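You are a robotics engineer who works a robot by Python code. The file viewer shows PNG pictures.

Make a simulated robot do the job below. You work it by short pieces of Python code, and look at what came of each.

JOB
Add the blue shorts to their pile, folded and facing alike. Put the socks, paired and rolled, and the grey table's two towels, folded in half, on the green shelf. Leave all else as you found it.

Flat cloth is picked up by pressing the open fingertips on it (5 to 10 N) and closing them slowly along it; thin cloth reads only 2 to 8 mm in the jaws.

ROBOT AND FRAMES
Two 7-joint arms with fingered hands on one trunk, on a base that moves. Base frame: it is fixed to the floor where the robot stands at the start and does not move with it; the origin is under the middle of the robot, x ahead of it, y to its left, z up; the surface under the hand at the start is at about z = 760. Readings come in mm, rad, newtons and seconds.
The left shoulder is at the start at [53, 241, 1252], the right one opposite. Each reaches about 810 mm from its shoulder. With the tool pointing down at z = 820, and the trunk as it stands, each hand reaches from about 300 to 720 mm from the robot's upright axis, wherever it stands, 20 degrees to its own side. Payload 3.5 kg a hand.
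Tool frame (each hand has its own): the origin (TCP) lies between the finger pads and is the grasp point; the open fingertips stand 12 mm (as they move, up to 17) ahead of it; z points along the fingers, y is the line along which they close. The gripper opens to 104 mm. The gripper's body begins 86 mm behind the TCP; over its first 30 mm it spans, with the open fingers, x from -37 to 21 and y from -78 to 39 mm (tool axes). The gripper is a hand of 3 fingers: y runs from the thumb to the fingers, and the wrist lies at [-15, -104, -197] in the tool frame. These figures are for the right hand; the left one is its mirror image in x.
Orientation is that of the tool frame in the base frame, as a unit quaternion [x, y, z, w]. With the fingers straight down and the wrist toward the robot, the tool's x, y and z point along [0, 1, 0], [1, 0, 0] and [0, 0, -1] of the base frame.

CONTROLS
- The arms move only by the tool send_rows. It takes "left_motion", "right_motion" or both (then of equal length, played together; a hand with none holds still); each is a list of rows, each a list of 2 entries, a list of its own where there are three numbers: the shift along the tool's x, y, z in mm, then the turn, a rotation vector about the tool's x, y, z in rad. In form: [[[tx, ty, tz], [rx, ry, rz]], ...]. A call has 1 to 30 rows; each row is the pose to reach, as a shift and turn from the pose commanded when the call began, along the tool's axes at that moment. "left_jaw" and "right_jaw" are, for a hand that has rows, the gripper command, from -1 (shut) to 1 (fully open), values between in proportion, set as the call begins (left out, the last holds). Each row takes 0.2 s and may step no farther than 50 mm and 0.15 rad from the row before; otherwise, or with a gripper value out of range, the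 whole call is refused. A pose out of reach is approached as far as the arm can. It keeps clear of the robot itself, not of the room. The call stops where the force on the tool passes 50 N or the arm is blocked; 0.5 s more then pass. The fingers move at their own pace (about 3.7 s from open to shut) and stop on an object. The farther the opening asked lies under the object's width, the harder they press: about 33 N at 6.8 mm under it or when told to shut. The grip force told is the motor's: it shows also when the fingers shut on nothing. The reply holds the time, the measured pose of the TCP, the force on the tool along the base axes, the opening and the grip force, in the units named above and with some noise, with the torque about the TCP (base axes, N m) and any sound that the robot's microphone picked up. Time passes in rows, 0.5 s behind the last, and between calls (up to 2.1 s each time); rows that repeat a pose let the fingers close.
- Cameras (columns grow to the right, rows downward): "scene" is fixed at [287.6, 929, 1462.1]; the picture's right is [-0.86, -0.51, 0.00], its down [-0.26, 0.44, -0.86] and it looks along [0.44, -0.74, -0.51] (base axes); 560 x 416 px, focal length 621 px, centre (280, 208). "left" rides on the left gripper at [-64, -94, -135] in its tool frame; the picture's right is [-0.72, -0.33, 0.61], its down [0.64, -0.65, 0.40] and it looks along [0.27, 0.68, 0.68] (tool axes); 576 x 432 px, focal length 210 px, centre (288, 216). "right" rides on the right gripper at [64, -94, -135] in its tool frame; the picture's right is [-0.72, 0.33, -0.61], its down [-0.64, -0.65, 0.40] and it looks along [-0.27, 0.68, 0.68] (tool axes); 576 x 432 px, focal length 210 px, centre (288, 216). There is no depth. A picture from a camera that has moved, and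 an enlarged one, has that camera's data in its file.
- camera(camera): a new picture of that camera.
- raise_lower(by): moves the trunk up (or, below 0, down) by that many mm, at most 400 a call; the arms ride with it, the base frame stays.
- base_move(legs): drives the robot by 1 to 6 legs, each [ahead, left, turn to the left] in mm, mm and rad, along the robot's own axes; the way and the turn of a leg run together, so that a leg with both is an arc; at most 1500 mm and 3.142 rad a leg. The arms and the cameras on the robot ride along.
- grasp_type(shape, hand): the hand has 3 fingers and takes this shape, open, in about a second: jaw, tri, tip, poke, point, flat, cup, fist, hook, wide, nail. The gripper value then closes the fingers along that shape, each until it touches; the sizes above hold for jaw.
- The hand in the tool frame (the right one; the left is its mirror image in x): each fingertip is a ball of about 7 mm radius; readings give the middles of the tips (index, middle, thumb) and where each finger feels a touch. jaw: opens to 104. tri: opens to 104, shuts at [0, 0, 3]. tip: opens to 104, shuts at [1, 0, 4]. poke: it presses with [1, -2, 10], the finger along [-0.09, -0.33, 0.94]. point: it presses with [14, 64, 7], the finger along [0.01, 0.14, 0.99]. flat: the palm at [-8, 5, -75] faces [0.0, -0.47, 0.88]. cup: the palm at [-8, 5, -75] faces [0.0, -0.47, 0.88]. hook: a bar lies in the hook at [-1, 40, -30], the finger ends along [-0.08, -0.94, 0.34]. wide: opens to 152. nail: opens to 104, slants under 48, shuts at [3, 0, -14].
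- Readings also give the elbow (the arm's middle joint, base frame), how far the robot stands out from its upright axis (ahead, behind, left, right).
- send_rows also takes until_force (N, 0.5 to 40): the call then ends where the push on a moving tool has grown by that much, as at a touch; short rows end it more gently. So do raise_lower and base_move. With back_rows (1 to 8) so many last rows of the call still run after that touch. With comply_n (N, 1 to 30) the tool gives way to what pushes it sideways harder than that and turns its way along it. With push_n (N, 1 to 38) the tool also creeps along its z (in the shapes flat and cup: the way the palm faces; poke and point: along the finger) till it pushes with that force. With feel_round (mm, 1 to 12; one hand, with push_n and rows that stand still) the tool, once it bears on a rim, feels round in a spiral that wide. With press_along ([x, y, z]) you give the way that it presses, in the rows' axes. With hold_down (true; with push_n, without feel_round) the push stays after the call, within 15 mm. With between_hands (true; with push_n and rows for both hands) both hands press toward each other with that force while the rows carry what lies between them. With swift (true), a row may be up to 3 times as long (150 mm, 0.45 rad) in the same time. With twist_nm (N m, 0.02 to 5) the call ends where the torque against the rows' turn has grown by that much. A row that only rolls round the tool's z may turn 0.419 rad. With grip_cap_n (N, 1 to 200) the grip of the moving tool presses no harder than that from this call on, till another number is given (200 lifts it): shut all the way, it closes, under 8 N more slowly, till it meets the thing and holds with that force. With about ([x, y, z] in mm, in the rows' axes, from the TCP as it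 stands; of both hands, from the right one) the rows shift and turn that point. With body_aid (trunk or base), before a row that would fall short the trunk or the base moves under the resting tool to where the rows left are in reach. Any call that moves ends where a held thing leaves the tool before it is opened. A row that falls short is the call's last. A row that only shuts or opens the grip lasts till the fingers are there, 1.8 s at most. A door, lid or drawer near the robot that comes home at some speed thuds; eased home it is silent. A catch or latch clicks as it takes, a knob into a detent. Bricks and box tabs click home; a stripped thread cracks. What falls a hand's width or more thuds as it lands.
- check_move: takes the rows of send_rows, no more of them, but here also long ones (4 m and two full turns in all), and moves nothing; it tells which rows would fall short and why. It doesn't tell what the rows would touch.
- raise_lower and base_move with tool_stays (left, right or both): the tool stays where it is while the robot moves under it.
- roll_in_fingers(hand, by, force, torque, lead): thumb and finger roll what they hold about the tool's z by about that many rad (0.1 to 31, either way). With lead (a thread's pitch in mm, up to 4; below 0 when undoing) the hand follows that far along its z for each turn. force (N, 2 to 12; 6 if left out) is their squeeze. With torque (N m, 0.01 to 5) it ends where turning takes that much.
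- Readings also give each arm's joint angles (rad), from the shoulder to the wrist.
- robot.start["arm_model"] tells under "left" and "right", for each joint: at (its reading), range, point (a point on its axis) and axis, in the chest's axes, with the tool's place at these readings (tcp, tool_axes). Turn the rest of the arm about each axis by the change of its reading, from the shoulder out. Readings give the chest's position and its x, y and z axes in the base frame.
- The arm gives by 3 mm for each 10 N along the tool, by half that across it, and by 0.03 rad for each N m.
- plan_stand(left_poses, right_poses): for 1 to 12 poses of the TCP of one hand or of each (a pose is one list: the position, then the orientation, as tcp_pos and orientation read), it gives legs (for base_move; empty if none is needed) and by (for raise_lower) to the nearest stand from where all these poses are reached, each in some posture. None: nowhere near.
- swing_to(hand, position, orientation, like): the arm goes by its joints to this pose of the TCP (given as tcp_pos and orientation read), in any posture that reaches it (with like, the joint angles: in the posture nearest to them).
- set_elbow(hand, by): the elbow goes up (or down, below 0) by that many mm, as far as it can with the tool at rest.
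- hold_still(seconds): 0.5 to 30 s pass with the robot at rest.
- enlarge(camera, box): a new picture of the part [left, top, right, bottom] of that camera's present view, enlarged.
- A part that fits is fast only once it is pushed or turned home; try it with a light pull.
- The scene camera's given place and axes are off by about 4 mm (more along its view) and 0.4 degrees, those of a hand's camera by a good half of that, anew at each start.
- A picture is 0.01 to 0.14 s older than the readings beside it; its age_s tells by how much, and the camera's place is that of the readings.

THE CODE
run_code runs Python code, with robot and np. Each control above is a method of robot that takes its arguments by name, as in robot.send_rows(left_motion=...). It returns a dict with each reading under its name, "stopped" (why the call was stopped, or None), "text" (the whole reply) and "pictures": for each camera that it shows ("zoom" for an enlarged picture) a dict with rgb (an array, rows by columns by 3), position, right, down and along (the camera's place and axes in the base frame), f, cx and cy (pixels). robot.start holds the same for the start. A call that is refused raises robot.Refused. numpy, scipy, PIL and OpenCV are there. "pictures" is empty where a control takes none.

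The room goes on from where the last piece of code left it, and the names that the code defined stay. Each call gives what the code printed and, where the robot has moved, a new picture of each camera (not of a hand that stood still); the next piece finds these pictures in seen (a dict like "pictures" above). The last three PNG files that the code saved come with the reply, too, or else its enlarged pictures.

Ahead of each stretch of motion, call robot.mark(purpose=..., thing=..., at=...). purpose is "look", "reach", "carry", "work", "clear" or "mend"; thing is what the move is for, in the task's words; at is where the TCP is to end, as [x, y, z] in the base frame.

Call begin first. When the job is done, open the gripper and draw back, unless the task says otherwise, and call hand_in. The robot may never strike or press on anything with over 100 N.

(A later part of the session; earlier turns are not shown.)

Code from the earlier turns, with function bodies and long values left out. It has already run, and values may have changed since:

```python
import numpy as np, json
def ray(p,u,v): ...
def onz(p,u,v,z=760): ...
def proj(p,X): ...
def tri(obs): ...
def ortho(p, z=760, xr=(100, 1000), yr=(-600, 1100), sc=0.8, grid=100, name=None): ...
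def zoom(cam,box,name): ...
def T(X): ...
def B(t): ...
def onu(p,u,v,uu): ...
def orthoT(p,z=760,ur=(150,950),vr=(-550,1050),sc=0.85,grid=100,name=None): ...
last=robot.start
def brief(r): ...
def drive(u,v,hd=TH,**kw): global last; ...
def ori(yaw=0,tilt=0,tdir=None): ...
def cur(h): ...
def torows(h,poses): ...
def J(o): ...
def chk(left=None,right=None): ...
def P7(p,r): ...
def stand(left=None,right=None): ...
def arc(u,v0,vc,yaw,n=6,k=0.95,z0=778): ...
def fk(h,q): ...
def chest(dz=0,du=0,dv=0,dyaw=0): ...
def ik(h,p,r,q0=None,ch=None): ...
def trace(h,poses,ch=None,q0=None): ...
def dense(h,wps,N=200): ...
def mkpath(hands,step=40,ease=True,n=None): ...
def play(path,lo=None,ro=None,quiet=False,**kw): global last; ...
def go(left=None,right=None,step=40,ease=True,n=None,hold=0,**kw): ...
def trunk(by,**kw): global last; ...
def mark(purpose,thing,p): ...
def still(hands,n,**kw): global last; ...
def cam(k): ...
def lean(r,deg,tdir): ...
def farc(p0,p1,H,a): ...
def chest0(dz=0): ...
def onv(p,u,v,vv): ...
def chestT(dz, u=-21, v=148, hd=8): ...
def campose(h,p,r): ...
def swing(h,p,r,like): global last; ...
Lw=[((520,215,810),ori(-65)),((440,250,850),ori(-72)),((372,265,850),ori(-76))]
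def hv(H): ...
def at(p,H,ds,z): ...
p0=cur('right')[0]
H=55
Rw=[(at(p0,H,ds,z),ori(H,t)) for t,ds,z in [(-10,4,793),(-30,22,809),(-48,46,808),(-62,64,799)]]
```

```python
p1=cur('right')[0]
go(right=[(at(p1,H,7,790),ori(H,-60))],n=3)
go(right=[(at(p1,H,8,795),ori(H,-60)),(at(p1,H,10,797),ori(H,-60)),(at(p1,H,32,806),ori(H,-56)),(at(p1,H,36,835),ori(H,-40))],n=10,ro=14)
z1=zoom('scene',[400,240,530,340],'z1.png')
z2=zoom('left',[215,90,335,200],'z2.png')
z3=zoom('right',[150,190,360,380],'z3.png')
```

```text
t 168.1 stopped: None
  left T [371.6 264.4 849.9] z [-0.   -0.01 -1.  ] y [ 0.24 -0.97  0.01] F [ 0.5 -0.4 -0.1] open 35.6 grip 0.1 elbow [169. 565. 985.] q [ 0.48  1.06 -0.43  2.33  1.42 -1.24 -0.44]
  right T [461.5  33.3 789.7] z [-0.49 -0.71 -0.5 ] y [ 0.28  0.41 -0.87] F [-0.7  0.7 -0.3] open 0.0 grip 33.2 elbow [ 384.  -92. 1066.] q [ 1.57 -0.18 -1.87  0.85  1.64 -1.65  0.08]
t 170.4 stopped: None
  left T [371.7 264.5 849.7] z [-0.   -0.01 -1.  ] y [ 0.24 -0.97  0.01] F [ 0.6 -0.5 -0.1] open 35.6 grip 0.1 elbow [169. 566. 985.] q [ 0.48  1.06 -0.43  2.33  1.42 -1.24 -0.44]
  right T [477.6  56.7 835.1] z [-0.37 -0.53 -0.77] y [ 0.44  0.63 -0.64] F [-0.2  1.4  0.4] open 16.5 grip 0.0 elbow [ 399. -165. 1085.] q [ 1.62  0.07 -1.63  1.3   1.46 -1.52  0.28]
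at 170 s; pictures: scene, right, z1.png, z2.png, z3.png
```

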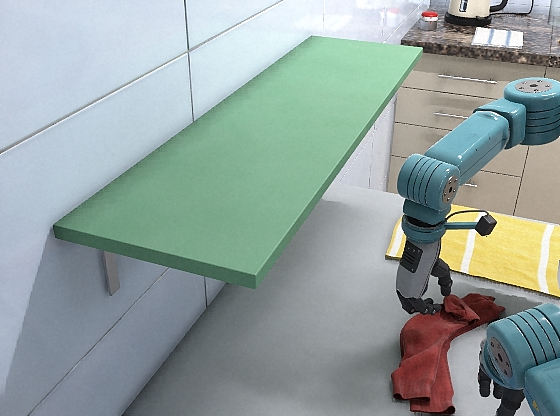

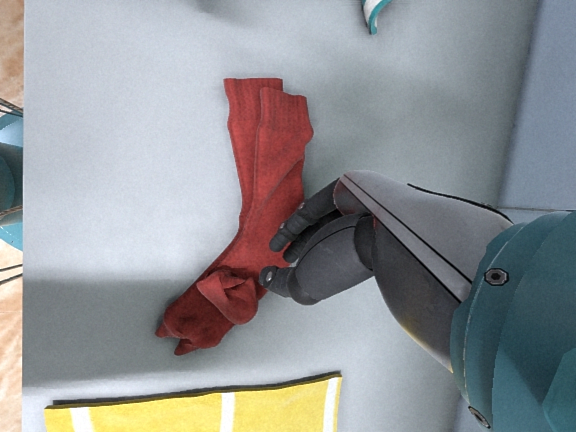

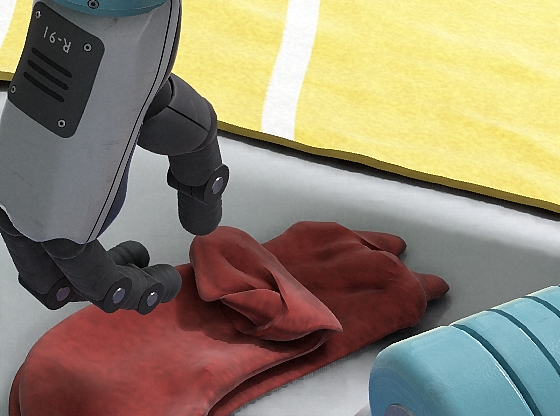

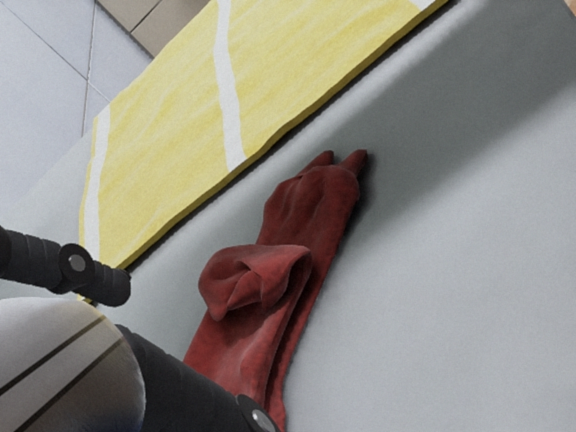

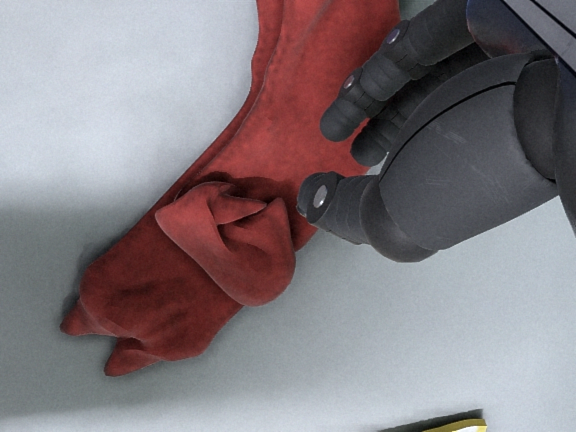

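```python
PR=cam('right')
orthoT(PR,z=766,name='o_right.png',ur=(340,580),vr=(-120,280),sc=2.8,grid=20)
for n,o in dict(wadL=[(z1,343,330),(z2,312,250),(z3,155,213)],wadR=[(z1,195,238),(z2,203,272),(z3,290,272)],horn=[(z1,447,285),(z2,365,150),(z3,62,328)],horn2=[(z1,405,243),(z2,331,151),(z3,106,374)]).items():
    X,e=tri(o);print(n,T(X).round(),e)
```

```text
wadL [410.   8. 774.] [2.1, 1.1, 3.1]
wadR [473. -20. 783.] [4.0, 2.9, 2.5]
horn [373. -50. 766.] [2.6, 1.2, 3.7]
horn2 [393. -76. 763.] [2.6, 1.6, 4.0]
at 170 s; pictures: o_right.png
```

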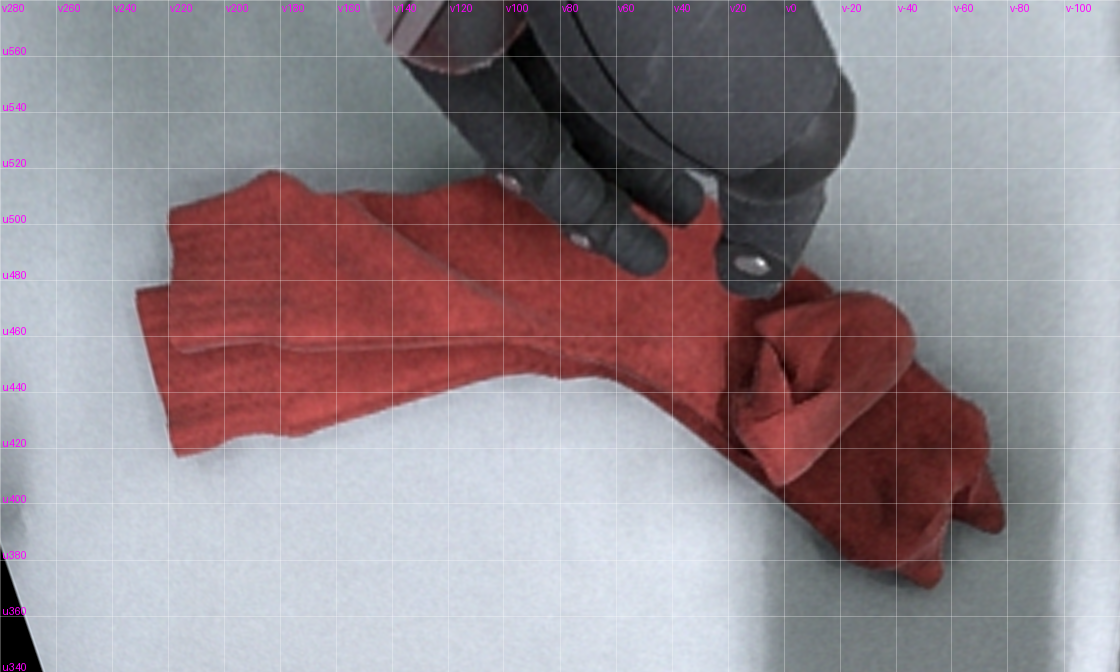

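```python
H=52
Lw=[((385,180,850),ori(-58,18)),((392,88,845),ori(-42,33))]
Rw=[((440,0,835),ori(H,-15)),((412,-44,782),ori(H))]
trace('left',Lw+[((432,22,785),ori(-42,33))]);chk(Lw+[((432,22,785),ori(-42,33))],Rw+[Rw[-1]])
```

```text
left [385 180 850] err 0.0 q [ 0.21  0.78 -0.36  2.46  0.94 -1.04 -0.13] elb [131. 513. 909.] wr [ 313.  324. 1005.]
  left [392  88 845] err 0.0 q [-0.06  0.28 -0.52  2.46  0.24 -0.88 -0.11] elb [ 50. 379. 839.] wr [257. 230. 954.]
  left [432  22 785] err 0.0 q [ 0.04  0.1  -0.62  2.09  0.15 -0.7  -0.16] elb [ 77. 323. 828.] wr [297. 164. 894.]
every row is in reach
left fingertips at the last pose, as now bent (base frame): [[440.0, 65.0, 794.0], [451.0, 79.0, 795.0], [409.0, 93.0, 768.0]]
right fingertips at the last pose, as now bent (base frame): [[415.0, 29.0, 778.0], [430.0, 20.0, 779.0], [406.0, 1.0, 779.0]]
at 170 s; pictures: scene
```

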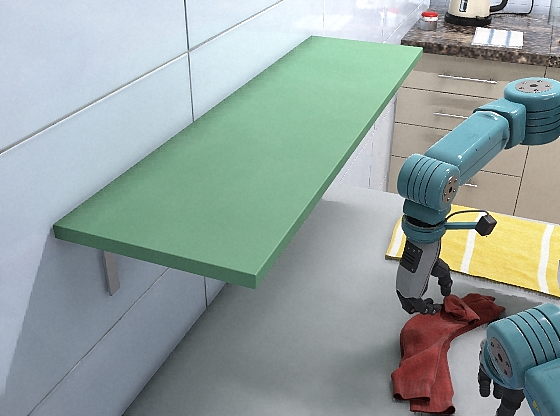

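```python
mark('reach','socks',(412,-44,774))
last=robot.grasp_type(shape='poke',hand='left');print(last['left_fingertips'],last['left_opening'])
go(left=Lw,right=Rw,step=30,ro=28)
still(['right'],5,push_n=6)
z1=zoom('scene',[430,250,540,335],'z1.png')
still(['right'],8,push_n=6,right_jaw=-1)
print(last['right_fingertips'])
z2=zoom('left',[240,130,400,290],'z2.png')
z3=zoom('right',[200,190,360,330],'z3.png')
```

```text
[[-1.6, 4.5, 4.1], [9.1, -2.3, -43.4], [-10.7, 0.8, -38.7]] 0.0
t 174.5 stopped: None
  left T [391.7  87.9 844.9] z [ 0.41 -0.36 -0.84] y [ 0.62 -0.56  0.54] F [ 0.1 -1.3  1.7] open 0.0 grip 0.1 elbow [ 65. 402. 844.] q [-0.    0.37 -0.58  2.46  0.18 -0.86  0.03]
  right T [411.  -43.3 781.7] z [ 0.  0. -1.] y [0.62 0.79 0.  ] F [ 1.9 -0.4  0.3] open 29.7 grip 0.0 elbow [ 277. -397. 1035.] q [ 1.28  0.93 -1.62  2.25  0.7  -0.85  0.62]
t 176.0 stopped: None
  left T [391.7  88.2 845.2] z [ 0.4  -0.36 -0.84] y [ 0.62 -0.56  0.54] F [-0.1 -1.3  1.7] open 0.0 grip 0.0 elbow [ 67. 403. 844.] q [-0.    0.37 -0.58  2.46  0.18 -0.85  0.03]
  right T [412.  -42.6 773.2] z [ 0.    0.01 -1.  ] y [0.62 0.79 0.01] F [ 0.9 -0.6  6.2] open 28.4 grip 0.2 elbow [ 277. -396. 1030.] q [ 1.25  0.93 -1.62  2.23  0.67 -0.83  0.62]
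t 179.2 stopped: None
  left T [391.7  88.2 845.2] z [ 0.4  -0.36 -0.84] y [ 0.62 -0.56  0.54] F [ 0.2 -1.5  1.5] open 0.0 grip 0.1 elbow [ 67. 403. 844.] q [-0.    0.37 -0.58  2.46  0.18 -0.86  0.03]
  right T [411.6 -42.8 773.5] z [ 0.  0. -1.] y [0.62 0.79 0.01] F [ 1.3 -1.1  6.2] open 0.0 grip 33.0 elbow [ 277. -396. 1030.] q [ 1.25  0.93 -1.62  2.23  0.68 -0.84  0.62]
[[7.3, 3.4, 4.8], [-11.7, 1.7, 3.2], [-0.3, -8.7, 4.0]]
at 179 s; pictures: scene, right, left, z1.png, z2.png, z3.png
```

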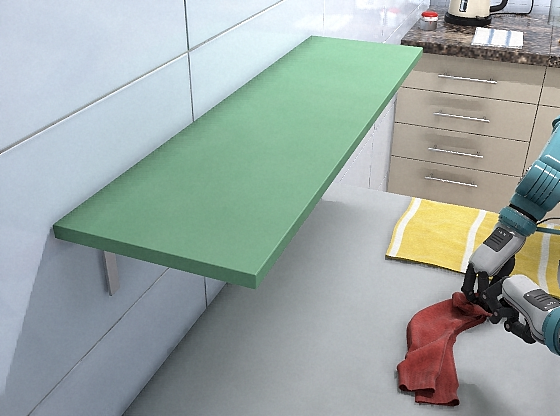

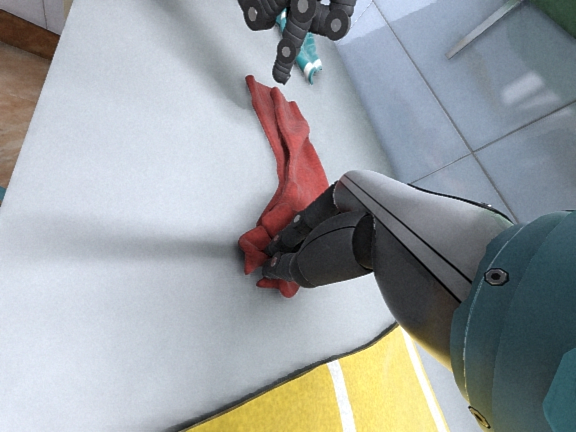

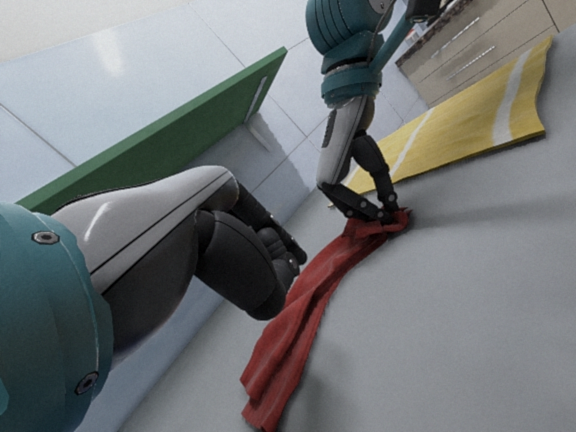

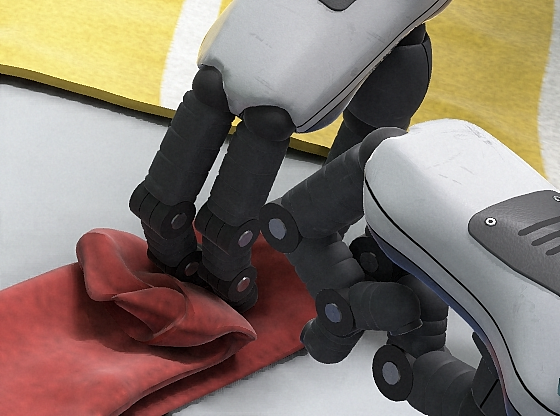

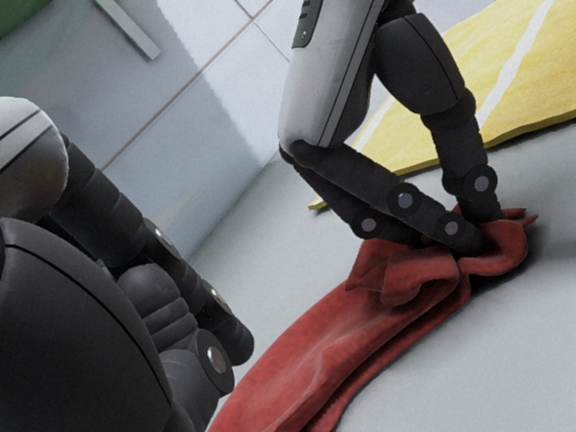

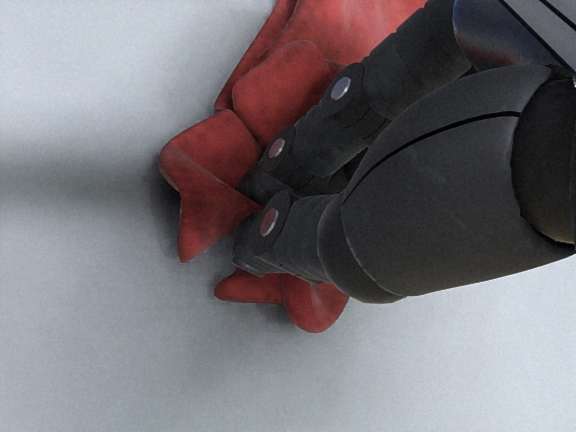

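```python
p0=cur('right')[0];H=52
Rw=[(at(p0,H,ds,z),ori(H,t)) for t,ds,z in [(-5,4,797),(-22,24,816),(-42,54,816),(-56,80,803)]]
mark('work','socks',Rw[-1][0])
go(right=Rw,step=25)
z1=zoom('scene',[400,240,530,340],'z1.png')
z2=zoom('left',[250,170,410,310],'z2.png')
z3=zoom('right',[200,190,360,330],'z3.png')
```

```text
t 182.3 stopped: None
  left T [391.8  88.1 845.2] z [ 0.41 -0.36 -0.84] y [ 0.62 -0.56  0.54] F [ 0.1 -1.3  1.5] open 0.0 grip 0.0 elbow [ 67. 403. 844.] q [-0.    0.37 -0.58  2.46  0.18 -0.86  0.03]
  right T [459.8  19.5 800. ] z [-0.51 -0.65 -0.56] y [ 0.34  0.44 -0.83] F [-0.1  0.5  0.2] open 0.0 grip 32.8 elbow [ 392. -138. 1059.] q [ 1.53 -0.02 -1.69  1.06  1.49 -1.69  0.2 ]
at 183 s; pictures: scene, right, z1.png, z2.png, z3.png
```

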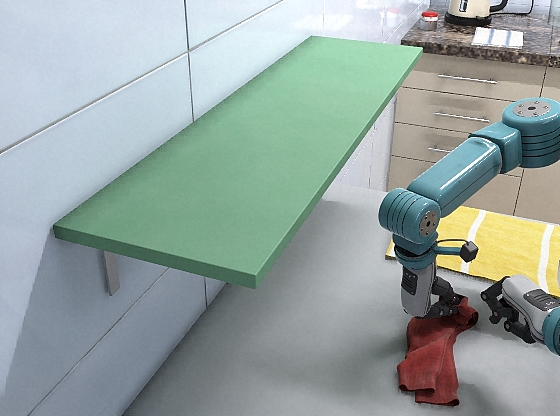

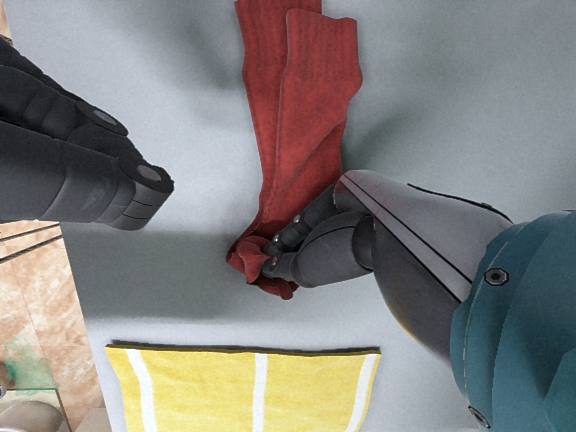

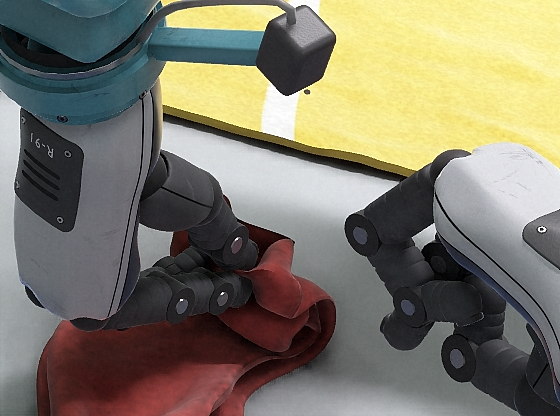

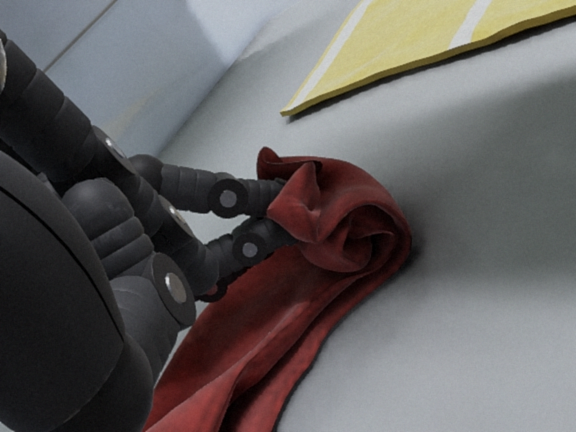

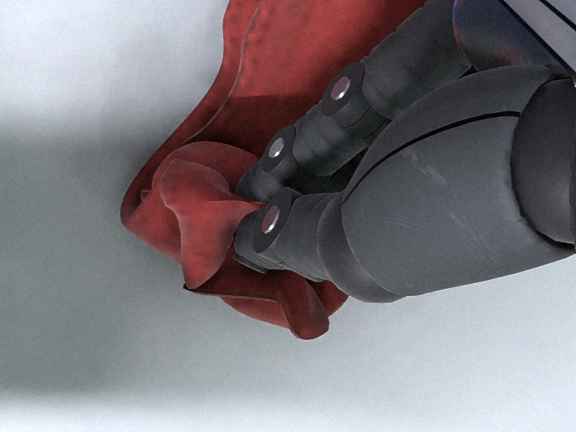

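```python
p1=cur('right')[0]
go(right=[(at(p1,H,12,798),ori(H,-60)),(at(p1,H,20,790),ori(H,-63))],step=10)
z1=zoom('scene',[400,240,530,340],'z1.png')
z2=zoom('left',[250,170,410,310],'z2.png')
PR=cam('right')
orthoT(PR,z=785,name='o_right.png',ur=(380,560),vr=(-60,140),sc=4,grid=20)
```

```text
t 186.9 stopped: None
  left T [391.9  88.2 845.2] z [ 0.41 -0.36 -0.84] y [ 0.62 -0.56  0.54] F [ 0.2 -1.4  1.6] open 0.0 grip 0.1 elbow [ 67. 403. 844.] q [-0.    0.37 -0.58  2.46  0.18 -0.86  0.03]
  right T [472.7  35.3 790. ] z [-0.55 -0.7  -0.46] y [ 0.28  0.36 -0.89] F [-0.6  1.3  0. ] open 0.0 grip 33.1 elbow [ 368.  -60. 1049.] q [ 1.48 -0.29 -1.73  0.55  1.48 -1.75 -0.04]
at 188 s; pictures: scene, right, z1.png, z2.png, o_right.png
```

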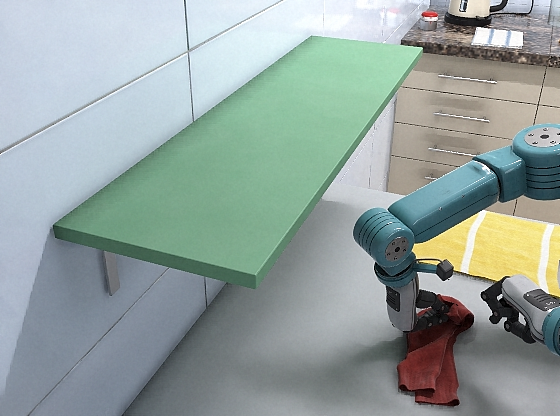

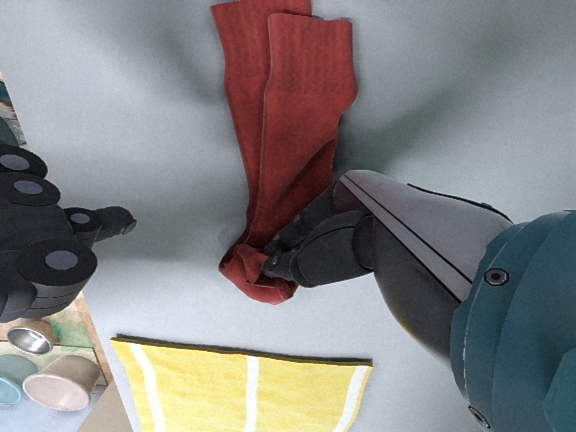

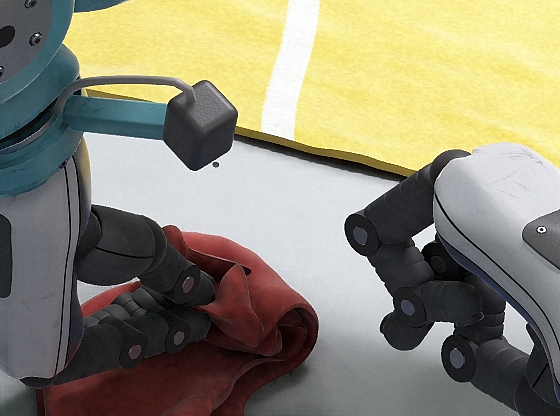

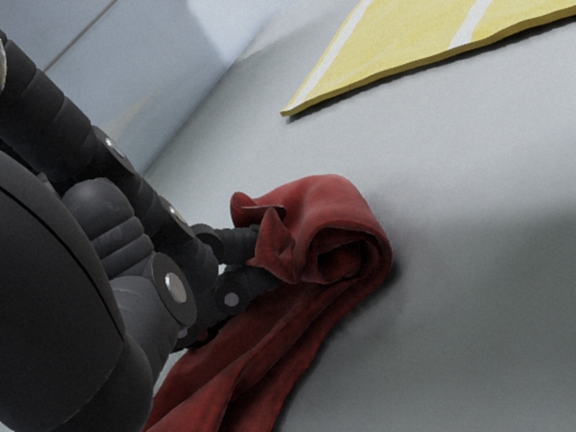

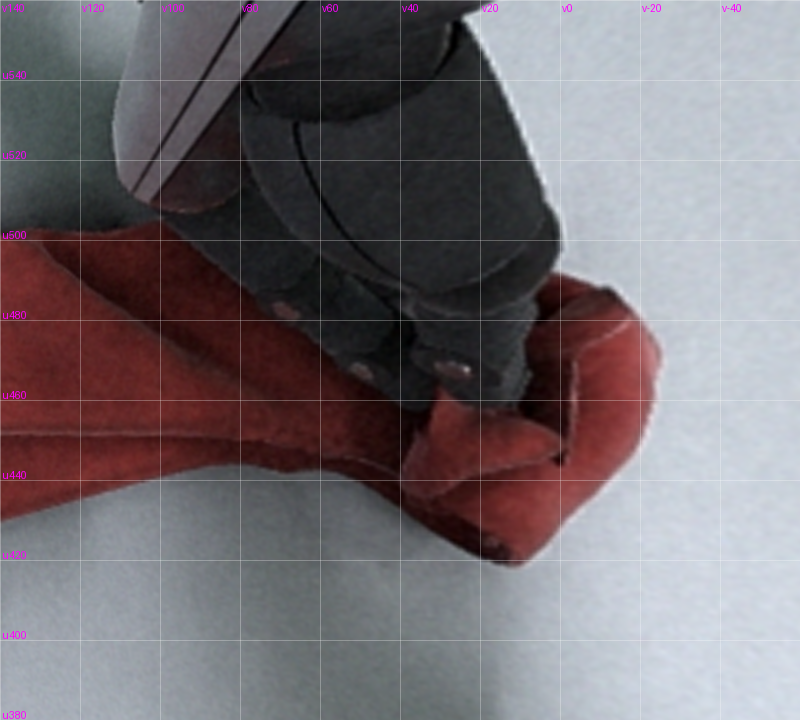

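```python
rl=ori(-42,33)
go(left=[((425,32,825),rl),((435,23,812),rl),((435,23,791),rl)],step=22)
p1=cur('right')[0]
go(right=[(at(p1,H,1,794),ori(H,-62)),(at(p1,H,3,797),ori(H,-61)),(at(p1,H,18,806),ori(H,-55)),(at(p1,H,12,835),ori(H,-35))],n=9,ro=14)
z1=zoom('scene',[400,240,530,340],'z1.png')
z2=zoom('left',[250,170,410,310],'z2.png')
PR=cam('right')
orthoT(PR,z=782,name='o_right.png',ur=(380,560),vr=(-60,240),sc=3.5,grid=20)
```

```text
t 191.9 stopped: None
  left T [435.2  23.8 790.6] z [ 0.41 -0.36 -0.84] y [ 0.62 -0.56  0.54] F [ 0.  -1.4  1.9] open 0.0 grip 0.0 elbow [110. 358. 831.] q [ 0.16  0.23 -0.74  2.1   0.04 -0.7   0.11]
  right T [472.4  35.4 790.1] z [-0.55 -0.7  -0.45] y [ 0.27  0.36 -0.89] F [-0.2  0.5  0.4] open 0.0 grip 33.2 elbow [ 367.  -57. 1048.] q [ 1.48 -0.3  -1.73  0.52  1.48 -1.76 -0.05]
t 194.0 stopped: None
  left T [435.7  23.3 790.4] z [ 0.4  -0.36 -0.84] y [ 0.62 -0.56  0.54] F [-0.  -1.6  1.6] open 0.0 grip 0.0 elbow [110. 358. 831.] q [ 0.16  0.23 -0.74  2.1   0.04 -0.7   0.11]
  right T [480.1  45.2 835.2] z [-0.35 -0.46 -0.82] y [ 0.5   0.65 -0.57] F [ 0.8  1.1 -0.7] open 13.9 grip 0.2 elbow [ 396. -198. 1077.] q [ 1.59  0.18 -1.57  1.44  1.38 -1.48  0.35]
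at 194 s; pictures: scene, right, left, z1.png, z2.png, o_right.png
```

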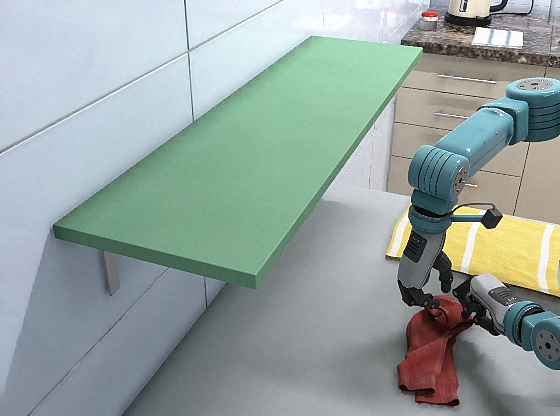

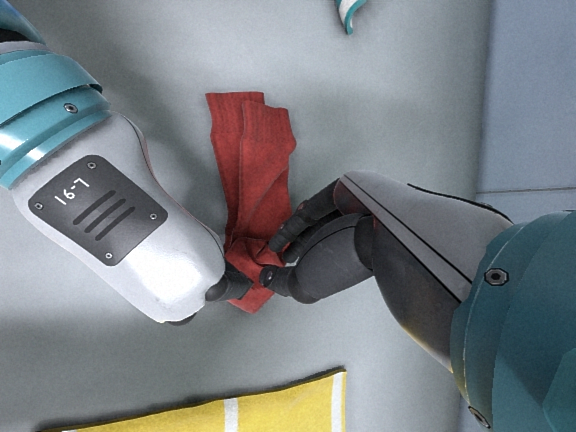

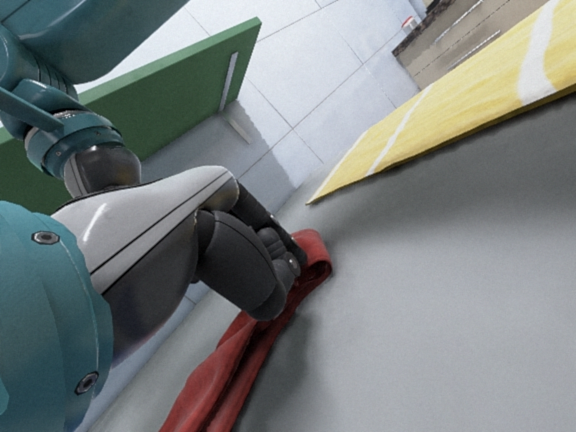

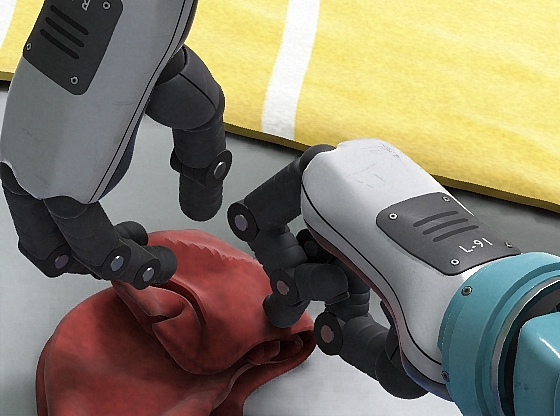

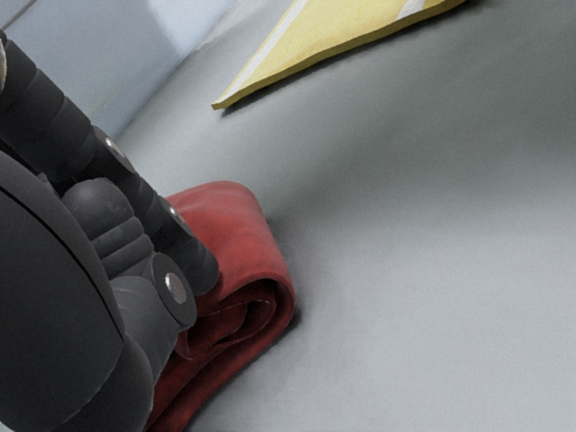

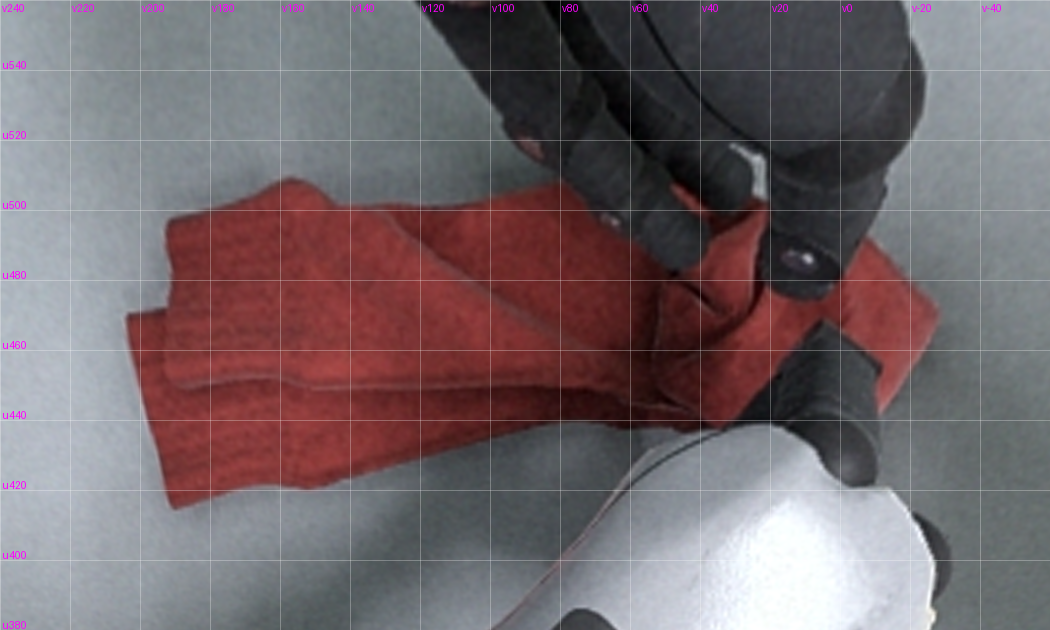

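```python
def grasp_roll(rear,H,th=42,op=44,via=True,s_end=20,zend=774,cap=9):
    a=np.radians(th); hs=op/2+7
    g0=at(rear,H,-9+hs*np.cos(a),768.5+hs*np.sin(a))
    W=[(at(rear,H,25,838),ori(H,0)),(at(rear,H,0,815),ori(H,th-12)),(g0,ori(H,th))]
    return W,g0
rear=(452.5,-15.4,0);H=52
W,g0=grasp_roll(rear,H)
trace('right',W);chk(right=W)
mark('reach','socks',g0)
go(right=W,step=30,ro=44)
z1=zoom('scene',[400,240,530,340],'z1.png')
z2=zoom('left',[250,150,430,310],'z2.png')
print(last['right_fingertips'])
```

```text
right [468.   4. 838.] err 0.0 q [ 1.35  0.73 -1.43  2.09  0.94 -1.02  0.51] elb [ 324. -352. 1036.] wr [ 416.  -87. 1035.]
  right [452. -15. 815.] err 0.0 q [ 0.71  0.99 -1.12  2.19  0.37 -0.37  0.55] elb [ 203. -410.  974.] wr [ 348. -174.  934.]
  right [460.  -6. 788.] err 0.0 q [ 0.43  0.87 -0.93  2.01  0.24 -0.05  0.45] elb [ 166. -387.  927.] wr [ 343. -180.  865.]
every row is in reach
right fingertips at the last pose, as now bent (base frame): [[457.0, 73.0, 794.0], [472.0, 64.0, 794.0], [451.0, 50.0, 775.0]]
t 197.6 stopped: None
  left T [435.5  23.3 790.5] z [ 0.4  -0.36 -0.84] y [ 0.62 -0.56  0.54] F [ 0.2 -1.4  1.4] open 0.0 grip 0.0 elbow [110. 357. 831.] q [ 0.16  0.23 -0.74  2.1   0.04 -0.7   0.11]
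  right T [459.6  -5.8 789.5] z [ 0.41  0.53 -0.74] y [0.46 0.58 0.67] F [ 0.2 -2.   5.7] open 42.2 grip 0.0 elbow [ 167. -389.  930.] q [ 0.44  0.88 -0.95  2.01 -0.07 -0.05  0.78]
  > right_touch: [-, -, [3.8, -29.6, 12.0]]
[[5.8, 29.3, 3.6], [-11.4, 29.5, 3.7], [0.0, -27.2, 2.6]]
at 198 s; pictures: scene, right, z1.png, z2.png
```

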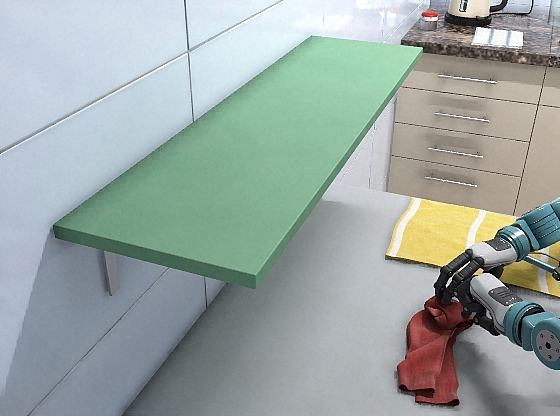

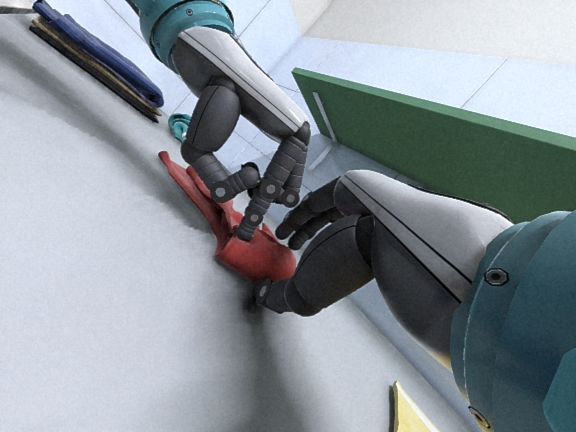

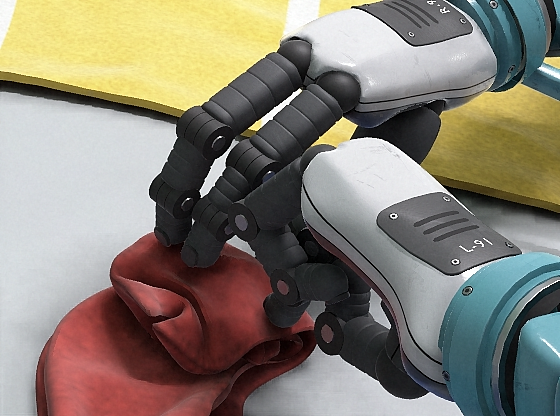

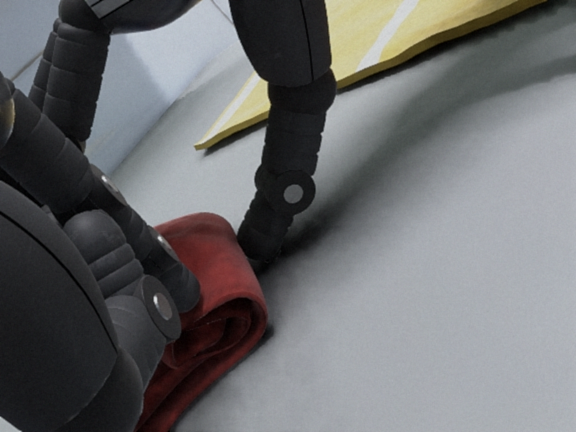

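```python
def close_roll(H,ds=8,zend=779,cap=9,n=9):
    p,r=cur('right')
    path={'right':[(at(p,H,ds*min(1,(i+1)/(n-1)),p[2]+0.8+(zend-p[2]-0.8)*min(1,i/(n-1))),r) for i in range(n+2)]}
    return play(path,ro=0,grip_cap_n=cap)
close_roll(H)
print(last['right_fingertips'])
z1=zoom('scene',[400,240,530,340],'z1.png')
z2=zoom('left',[250,150,430,310],'z2.png')
z3=zoom('right',[180,190,340,330],'z3.png')
```

```text
t 200.0 stopped: None
  left T [435.4  23.4 790.5] z [ 0.41 -0.36 -0.84] y [ 0.62 -0.56  0.54] F [ 0.3 -1.5  1.6] open 0.0 grip 0.0 elbow [110. 357. 831.] q [ 0.16  0.23 -0.74  2.1   0.04 -0.7   0.11]
  right T [464.2   0.9 781.1] z [ 0.41  0.53 -0.74] y [0.46 0.58 0.67] F [ 0.9 -2.2  7.7] open 0.0 grip 8.8 elbow [ 171. -380.  923.] q [ 0.45  0.84 -0.96  1.97 -0.07 -0.04  0.76]
  > right_touch: [-, -, [2.9, -16.0, 13.6]]
[[6.7, 4.6, 5.7], [-11.2, 6.3, 4.3], [0.3, -12.0, 3.9]]
at 201 s; pictures: scene, right, z1.png, z2.png, z3.png
```

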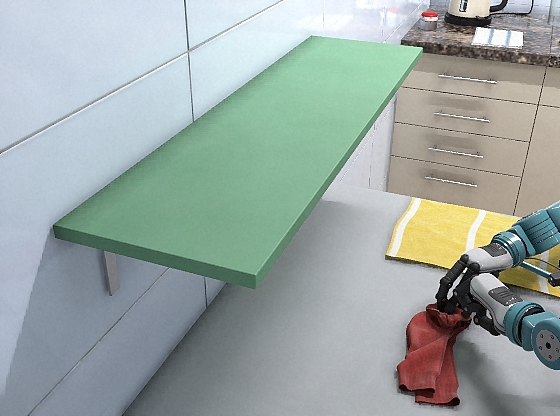

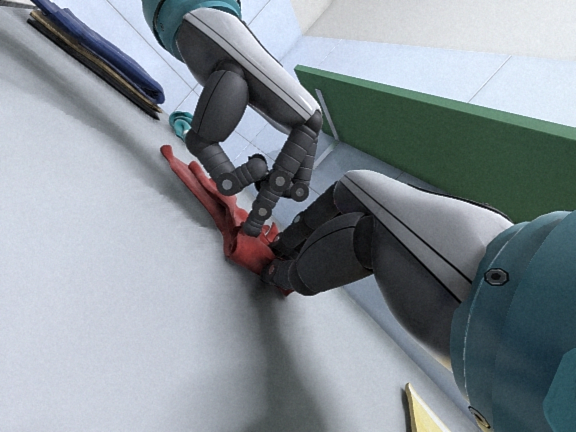

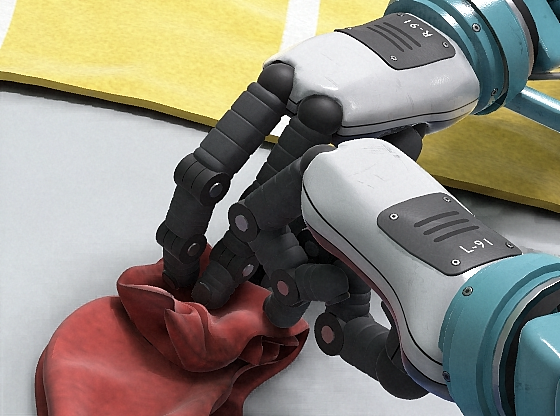

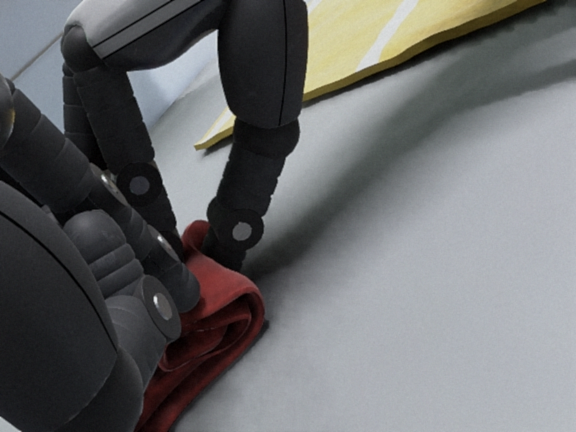

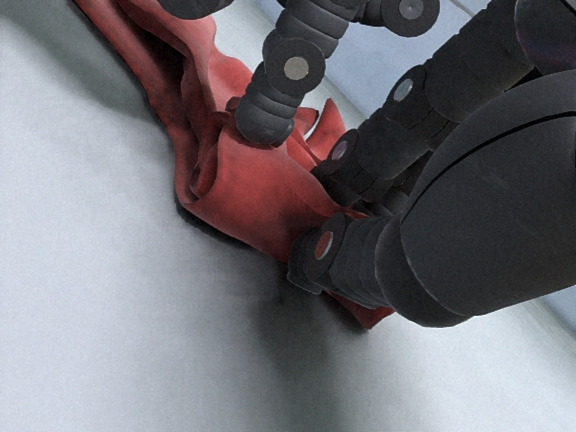

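```python
go(left=[((428,29,812),rl),((392,72,835),rl)],step=25)
def flip(H0,H1,L=68,top=814,zend=792,drag=(0,0),th1=-60):
    p0=cur('right')[0];Hm=(H0+H1)/2;d=np.array([drag[0],drag[1],0.])
    K=[(32,0.0,p0[2]+11,0.05,0.8),(8,0.22,top-3,0.25,1),(-22,0.56,top,0.55,1),(-46,0.86,(top+zend)/2,0.85,1),(th1,1.0,zend,1,1)]
    return [(at(p0,Hm,L*f,z)+d*k,ori(H0+(H1-H0)*g,t)) for t,f,z,g,k in K]
Rw=flip(52,72,drag=(-15,-20))
chk(right=Rw)
mark('work','socks',Rw[-1][0])
go(right=Rw,step=25)
z1=zoom('scene',[380,240,530,360],'z1.png')
z2=zoom('left',[250,170,410,310],'z2.png')
PR=cam('right')
orthoT(PR,z=785,name='o_right.png',ur=(380,560),vr=(-60,240),sc=3.5,grid=20)
```

```text
t 204.7 stopped: None
  left T [391.4  71.5 835. ] z [ 0.41 -0.37 -0.83] y [ 0.62 -0.56  0.55] F [ 0.9 -1.2  1.6] open 0.0 grip 0.1 elbow [ 76. 404. 844.] q [ 0.04  0.38 -0.68  2.41  0.08 -0.81  0.13]
  right T [464.2   0.9 781. ] z [ 0.41  0.53 -0.74] y [0.46 0.58 0.67] F [ 1.  -1.9  7.9] open 0.0 grip 8.7 elbow [ 171. -380.  923.] q [ 0.45  0.84 -0.96  1.97 -0.07 -0.04  0.76]
  > right_touch: [-, -, [2.7, -16.5, 12.5]]
every row is in reach
right fingertips at the last pose, as now bent (base frame): [[465.0, 106.0, 781.0], [481.0, 104.0, 780.0], [470.0, 98.0, 796.0]]
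t 209.8 stopped: None
  left T [392.1  71.9 835.3] z [ 0.41 -0.37 -0.83] y [ 0.62 -0.56  0.55] F [ 0.4 -1.8  1.3] open 0.0 grip 0.0 elbow [ 77. 404. 844.] q [ 0.04  0.38 -0.68  2.4   0.08 -0.81  0.13]
  right T [481.2  40.7 788. ] z [-0.28 -0.82 -0.5 ] y [ 0.15  0.47 -0.87] F [0.  0.  0.8] open 0.0 grip 9.2 elbow [ 372.  -66. 1056.] q [ 1.52 -0.26 -1.81  0.74  1.46 -1.68 -0.21]
at 210 s; pictures: scene, right, left, z1.png, z2.png, o_right.png
```

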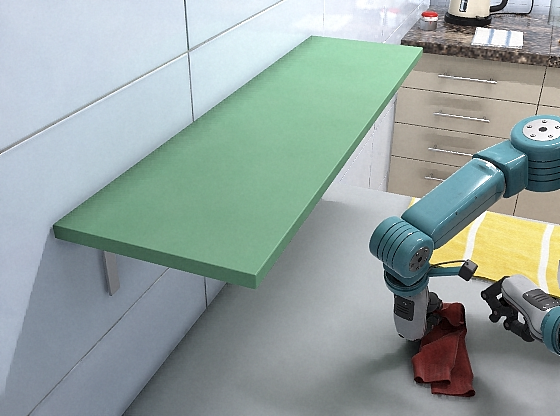

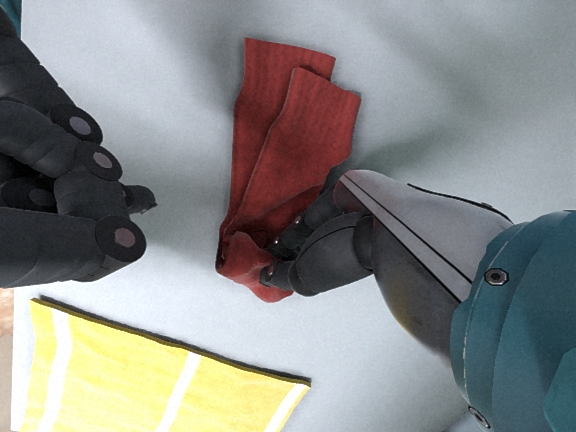

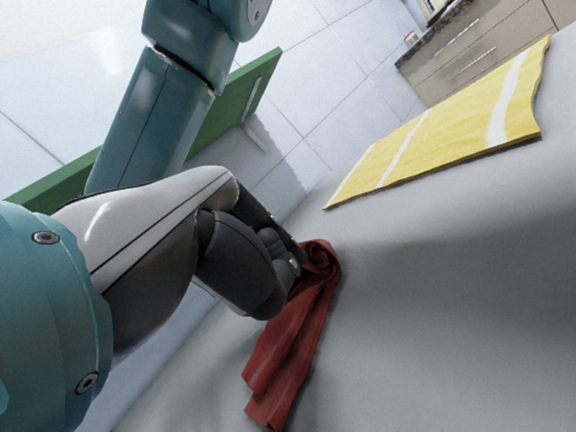

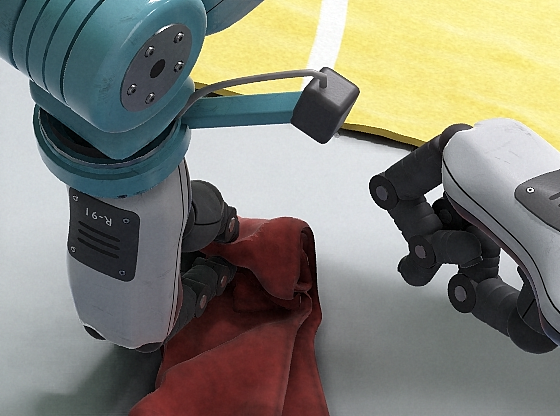

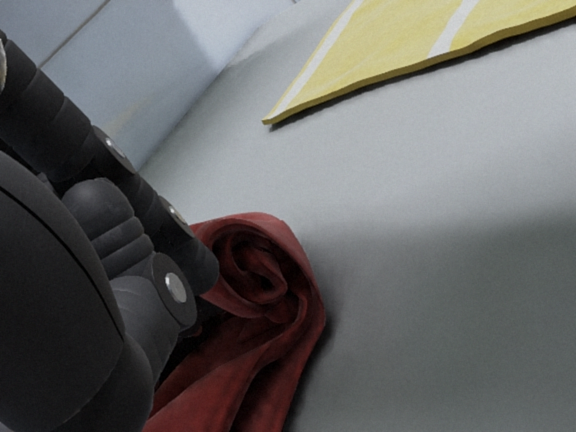

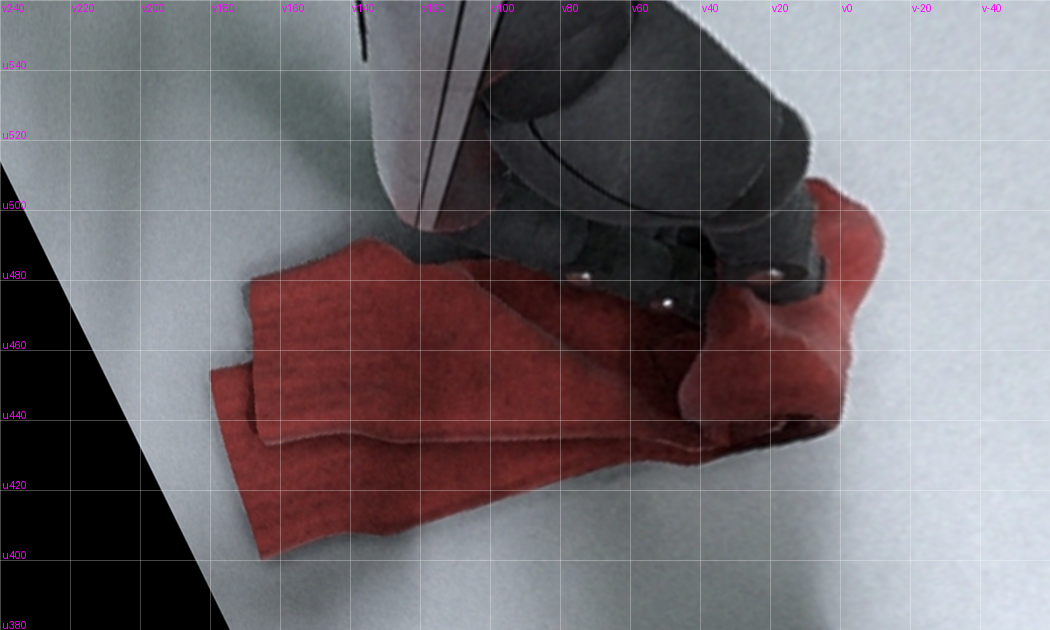

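```python
p1=cur('right')[0];H=78
go(left=[((420,50,835),rl),((441,36,824),rl)],right=[(at(p1,95,6,788),ori(75,-61)),(at(p1,97,12,787),ori(78,-62))],step=22)
go(left=[((444,32,808),rl),((444,32,794),rl)],step=12)
def release(H):
    p1=cur('right')[0]
    go(right=[(at(p1,H,1,p1[2]+4),ori(H,-62)),(at(p1,H,3,p1[2]+7),ori(H,-61)),(at(p1,H,16,p1[2]+17),ori(H,-54)),(at(p1,H,8,838),ori(H,-33))],n=9,ro=14)
release(H)
z1=zoom('scene',[380,240,530,360],'z1.png')
z2=zoom('left',[250,170,410,310],'z2.png')
PR=cam('right')
orthoT(PR,z=780,name='o_right.png',ur=(380,560),vr=(-60,240),sc=3.5,grid=20)
```

```text
t 211.6 stopped: None
  left T [440.8  35.7 823. ] z [ 0.4  -0.36 -0.84] y [ 0.62 -0.56  0.54] F [-0.  -1.6  1. ] open 0.0 grip 0.2 elbow [124. 365. 834.] q [ 0.2   0.25 -0.71  2.2   0.1  -0.82  0.11]
  right T [480.1  52.4 786.9] z [-0.18 -0.87 -0.46] y [ 0.1   0.45 -0.89] F [0.4 0.5 0.1] open 0.0 grip 8.9 elbow [ 359.  -44. 1044.] q [ 1.46 -0.34 -1.72  0.66  1.29 -1.74 -0.32]
t 212.9 stopped: None
  left T [443.9  32.8 794. ] z [ 0.4  -0.36 -0.84] y [ 0.62 -0.56  0.54] F [ 0.3 -1.7  2.4] open 0.0 grip 0.1 elbow [117. 365. 833.] q [ 0.18  0.25 -0.72  2.11  0.09 -0.7   0.1 ]
  right T [480.4  52.6 786.8] z [-0.18 -0.87 -0.46] y [ 0.1   0.45 -0.89] F [-0.4  0.6 -0.1] open 0.0 grip 9.5 elbow [ 360.  -45. 1045.] q [ 1.46 -0.34 -1.72  0.66  1.29 -1.74 -0.32]
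t 215.3 stopped: None
  left T [444.   32.9 794. ] z [ 0.4  -0.36 -0.84] y [ 0.62 -0.56  0.54] F [ 0.  -1.9  2.1] open 0.0 grip 0.1 elbow [117. 365. 833.] q [ 0.18  0.25 -0.72  2.11  0.09 -0.71  0.1 ]
  right T [482.4  60.9 838.1] z [-0.11 -0.53 -0.84] y [ 0.17  0.82 -0.54] F [ 0.2  1.  -0.2] open 14.2 grip 0.1 elbow [ 394. -182. 1058.] q [ 1.51  0.13 -1.46  1.42  1.32 -1.53 -0.09]
at 215 s; pictures: scene, right, left, z1.png, z2.png, o_right.png
```

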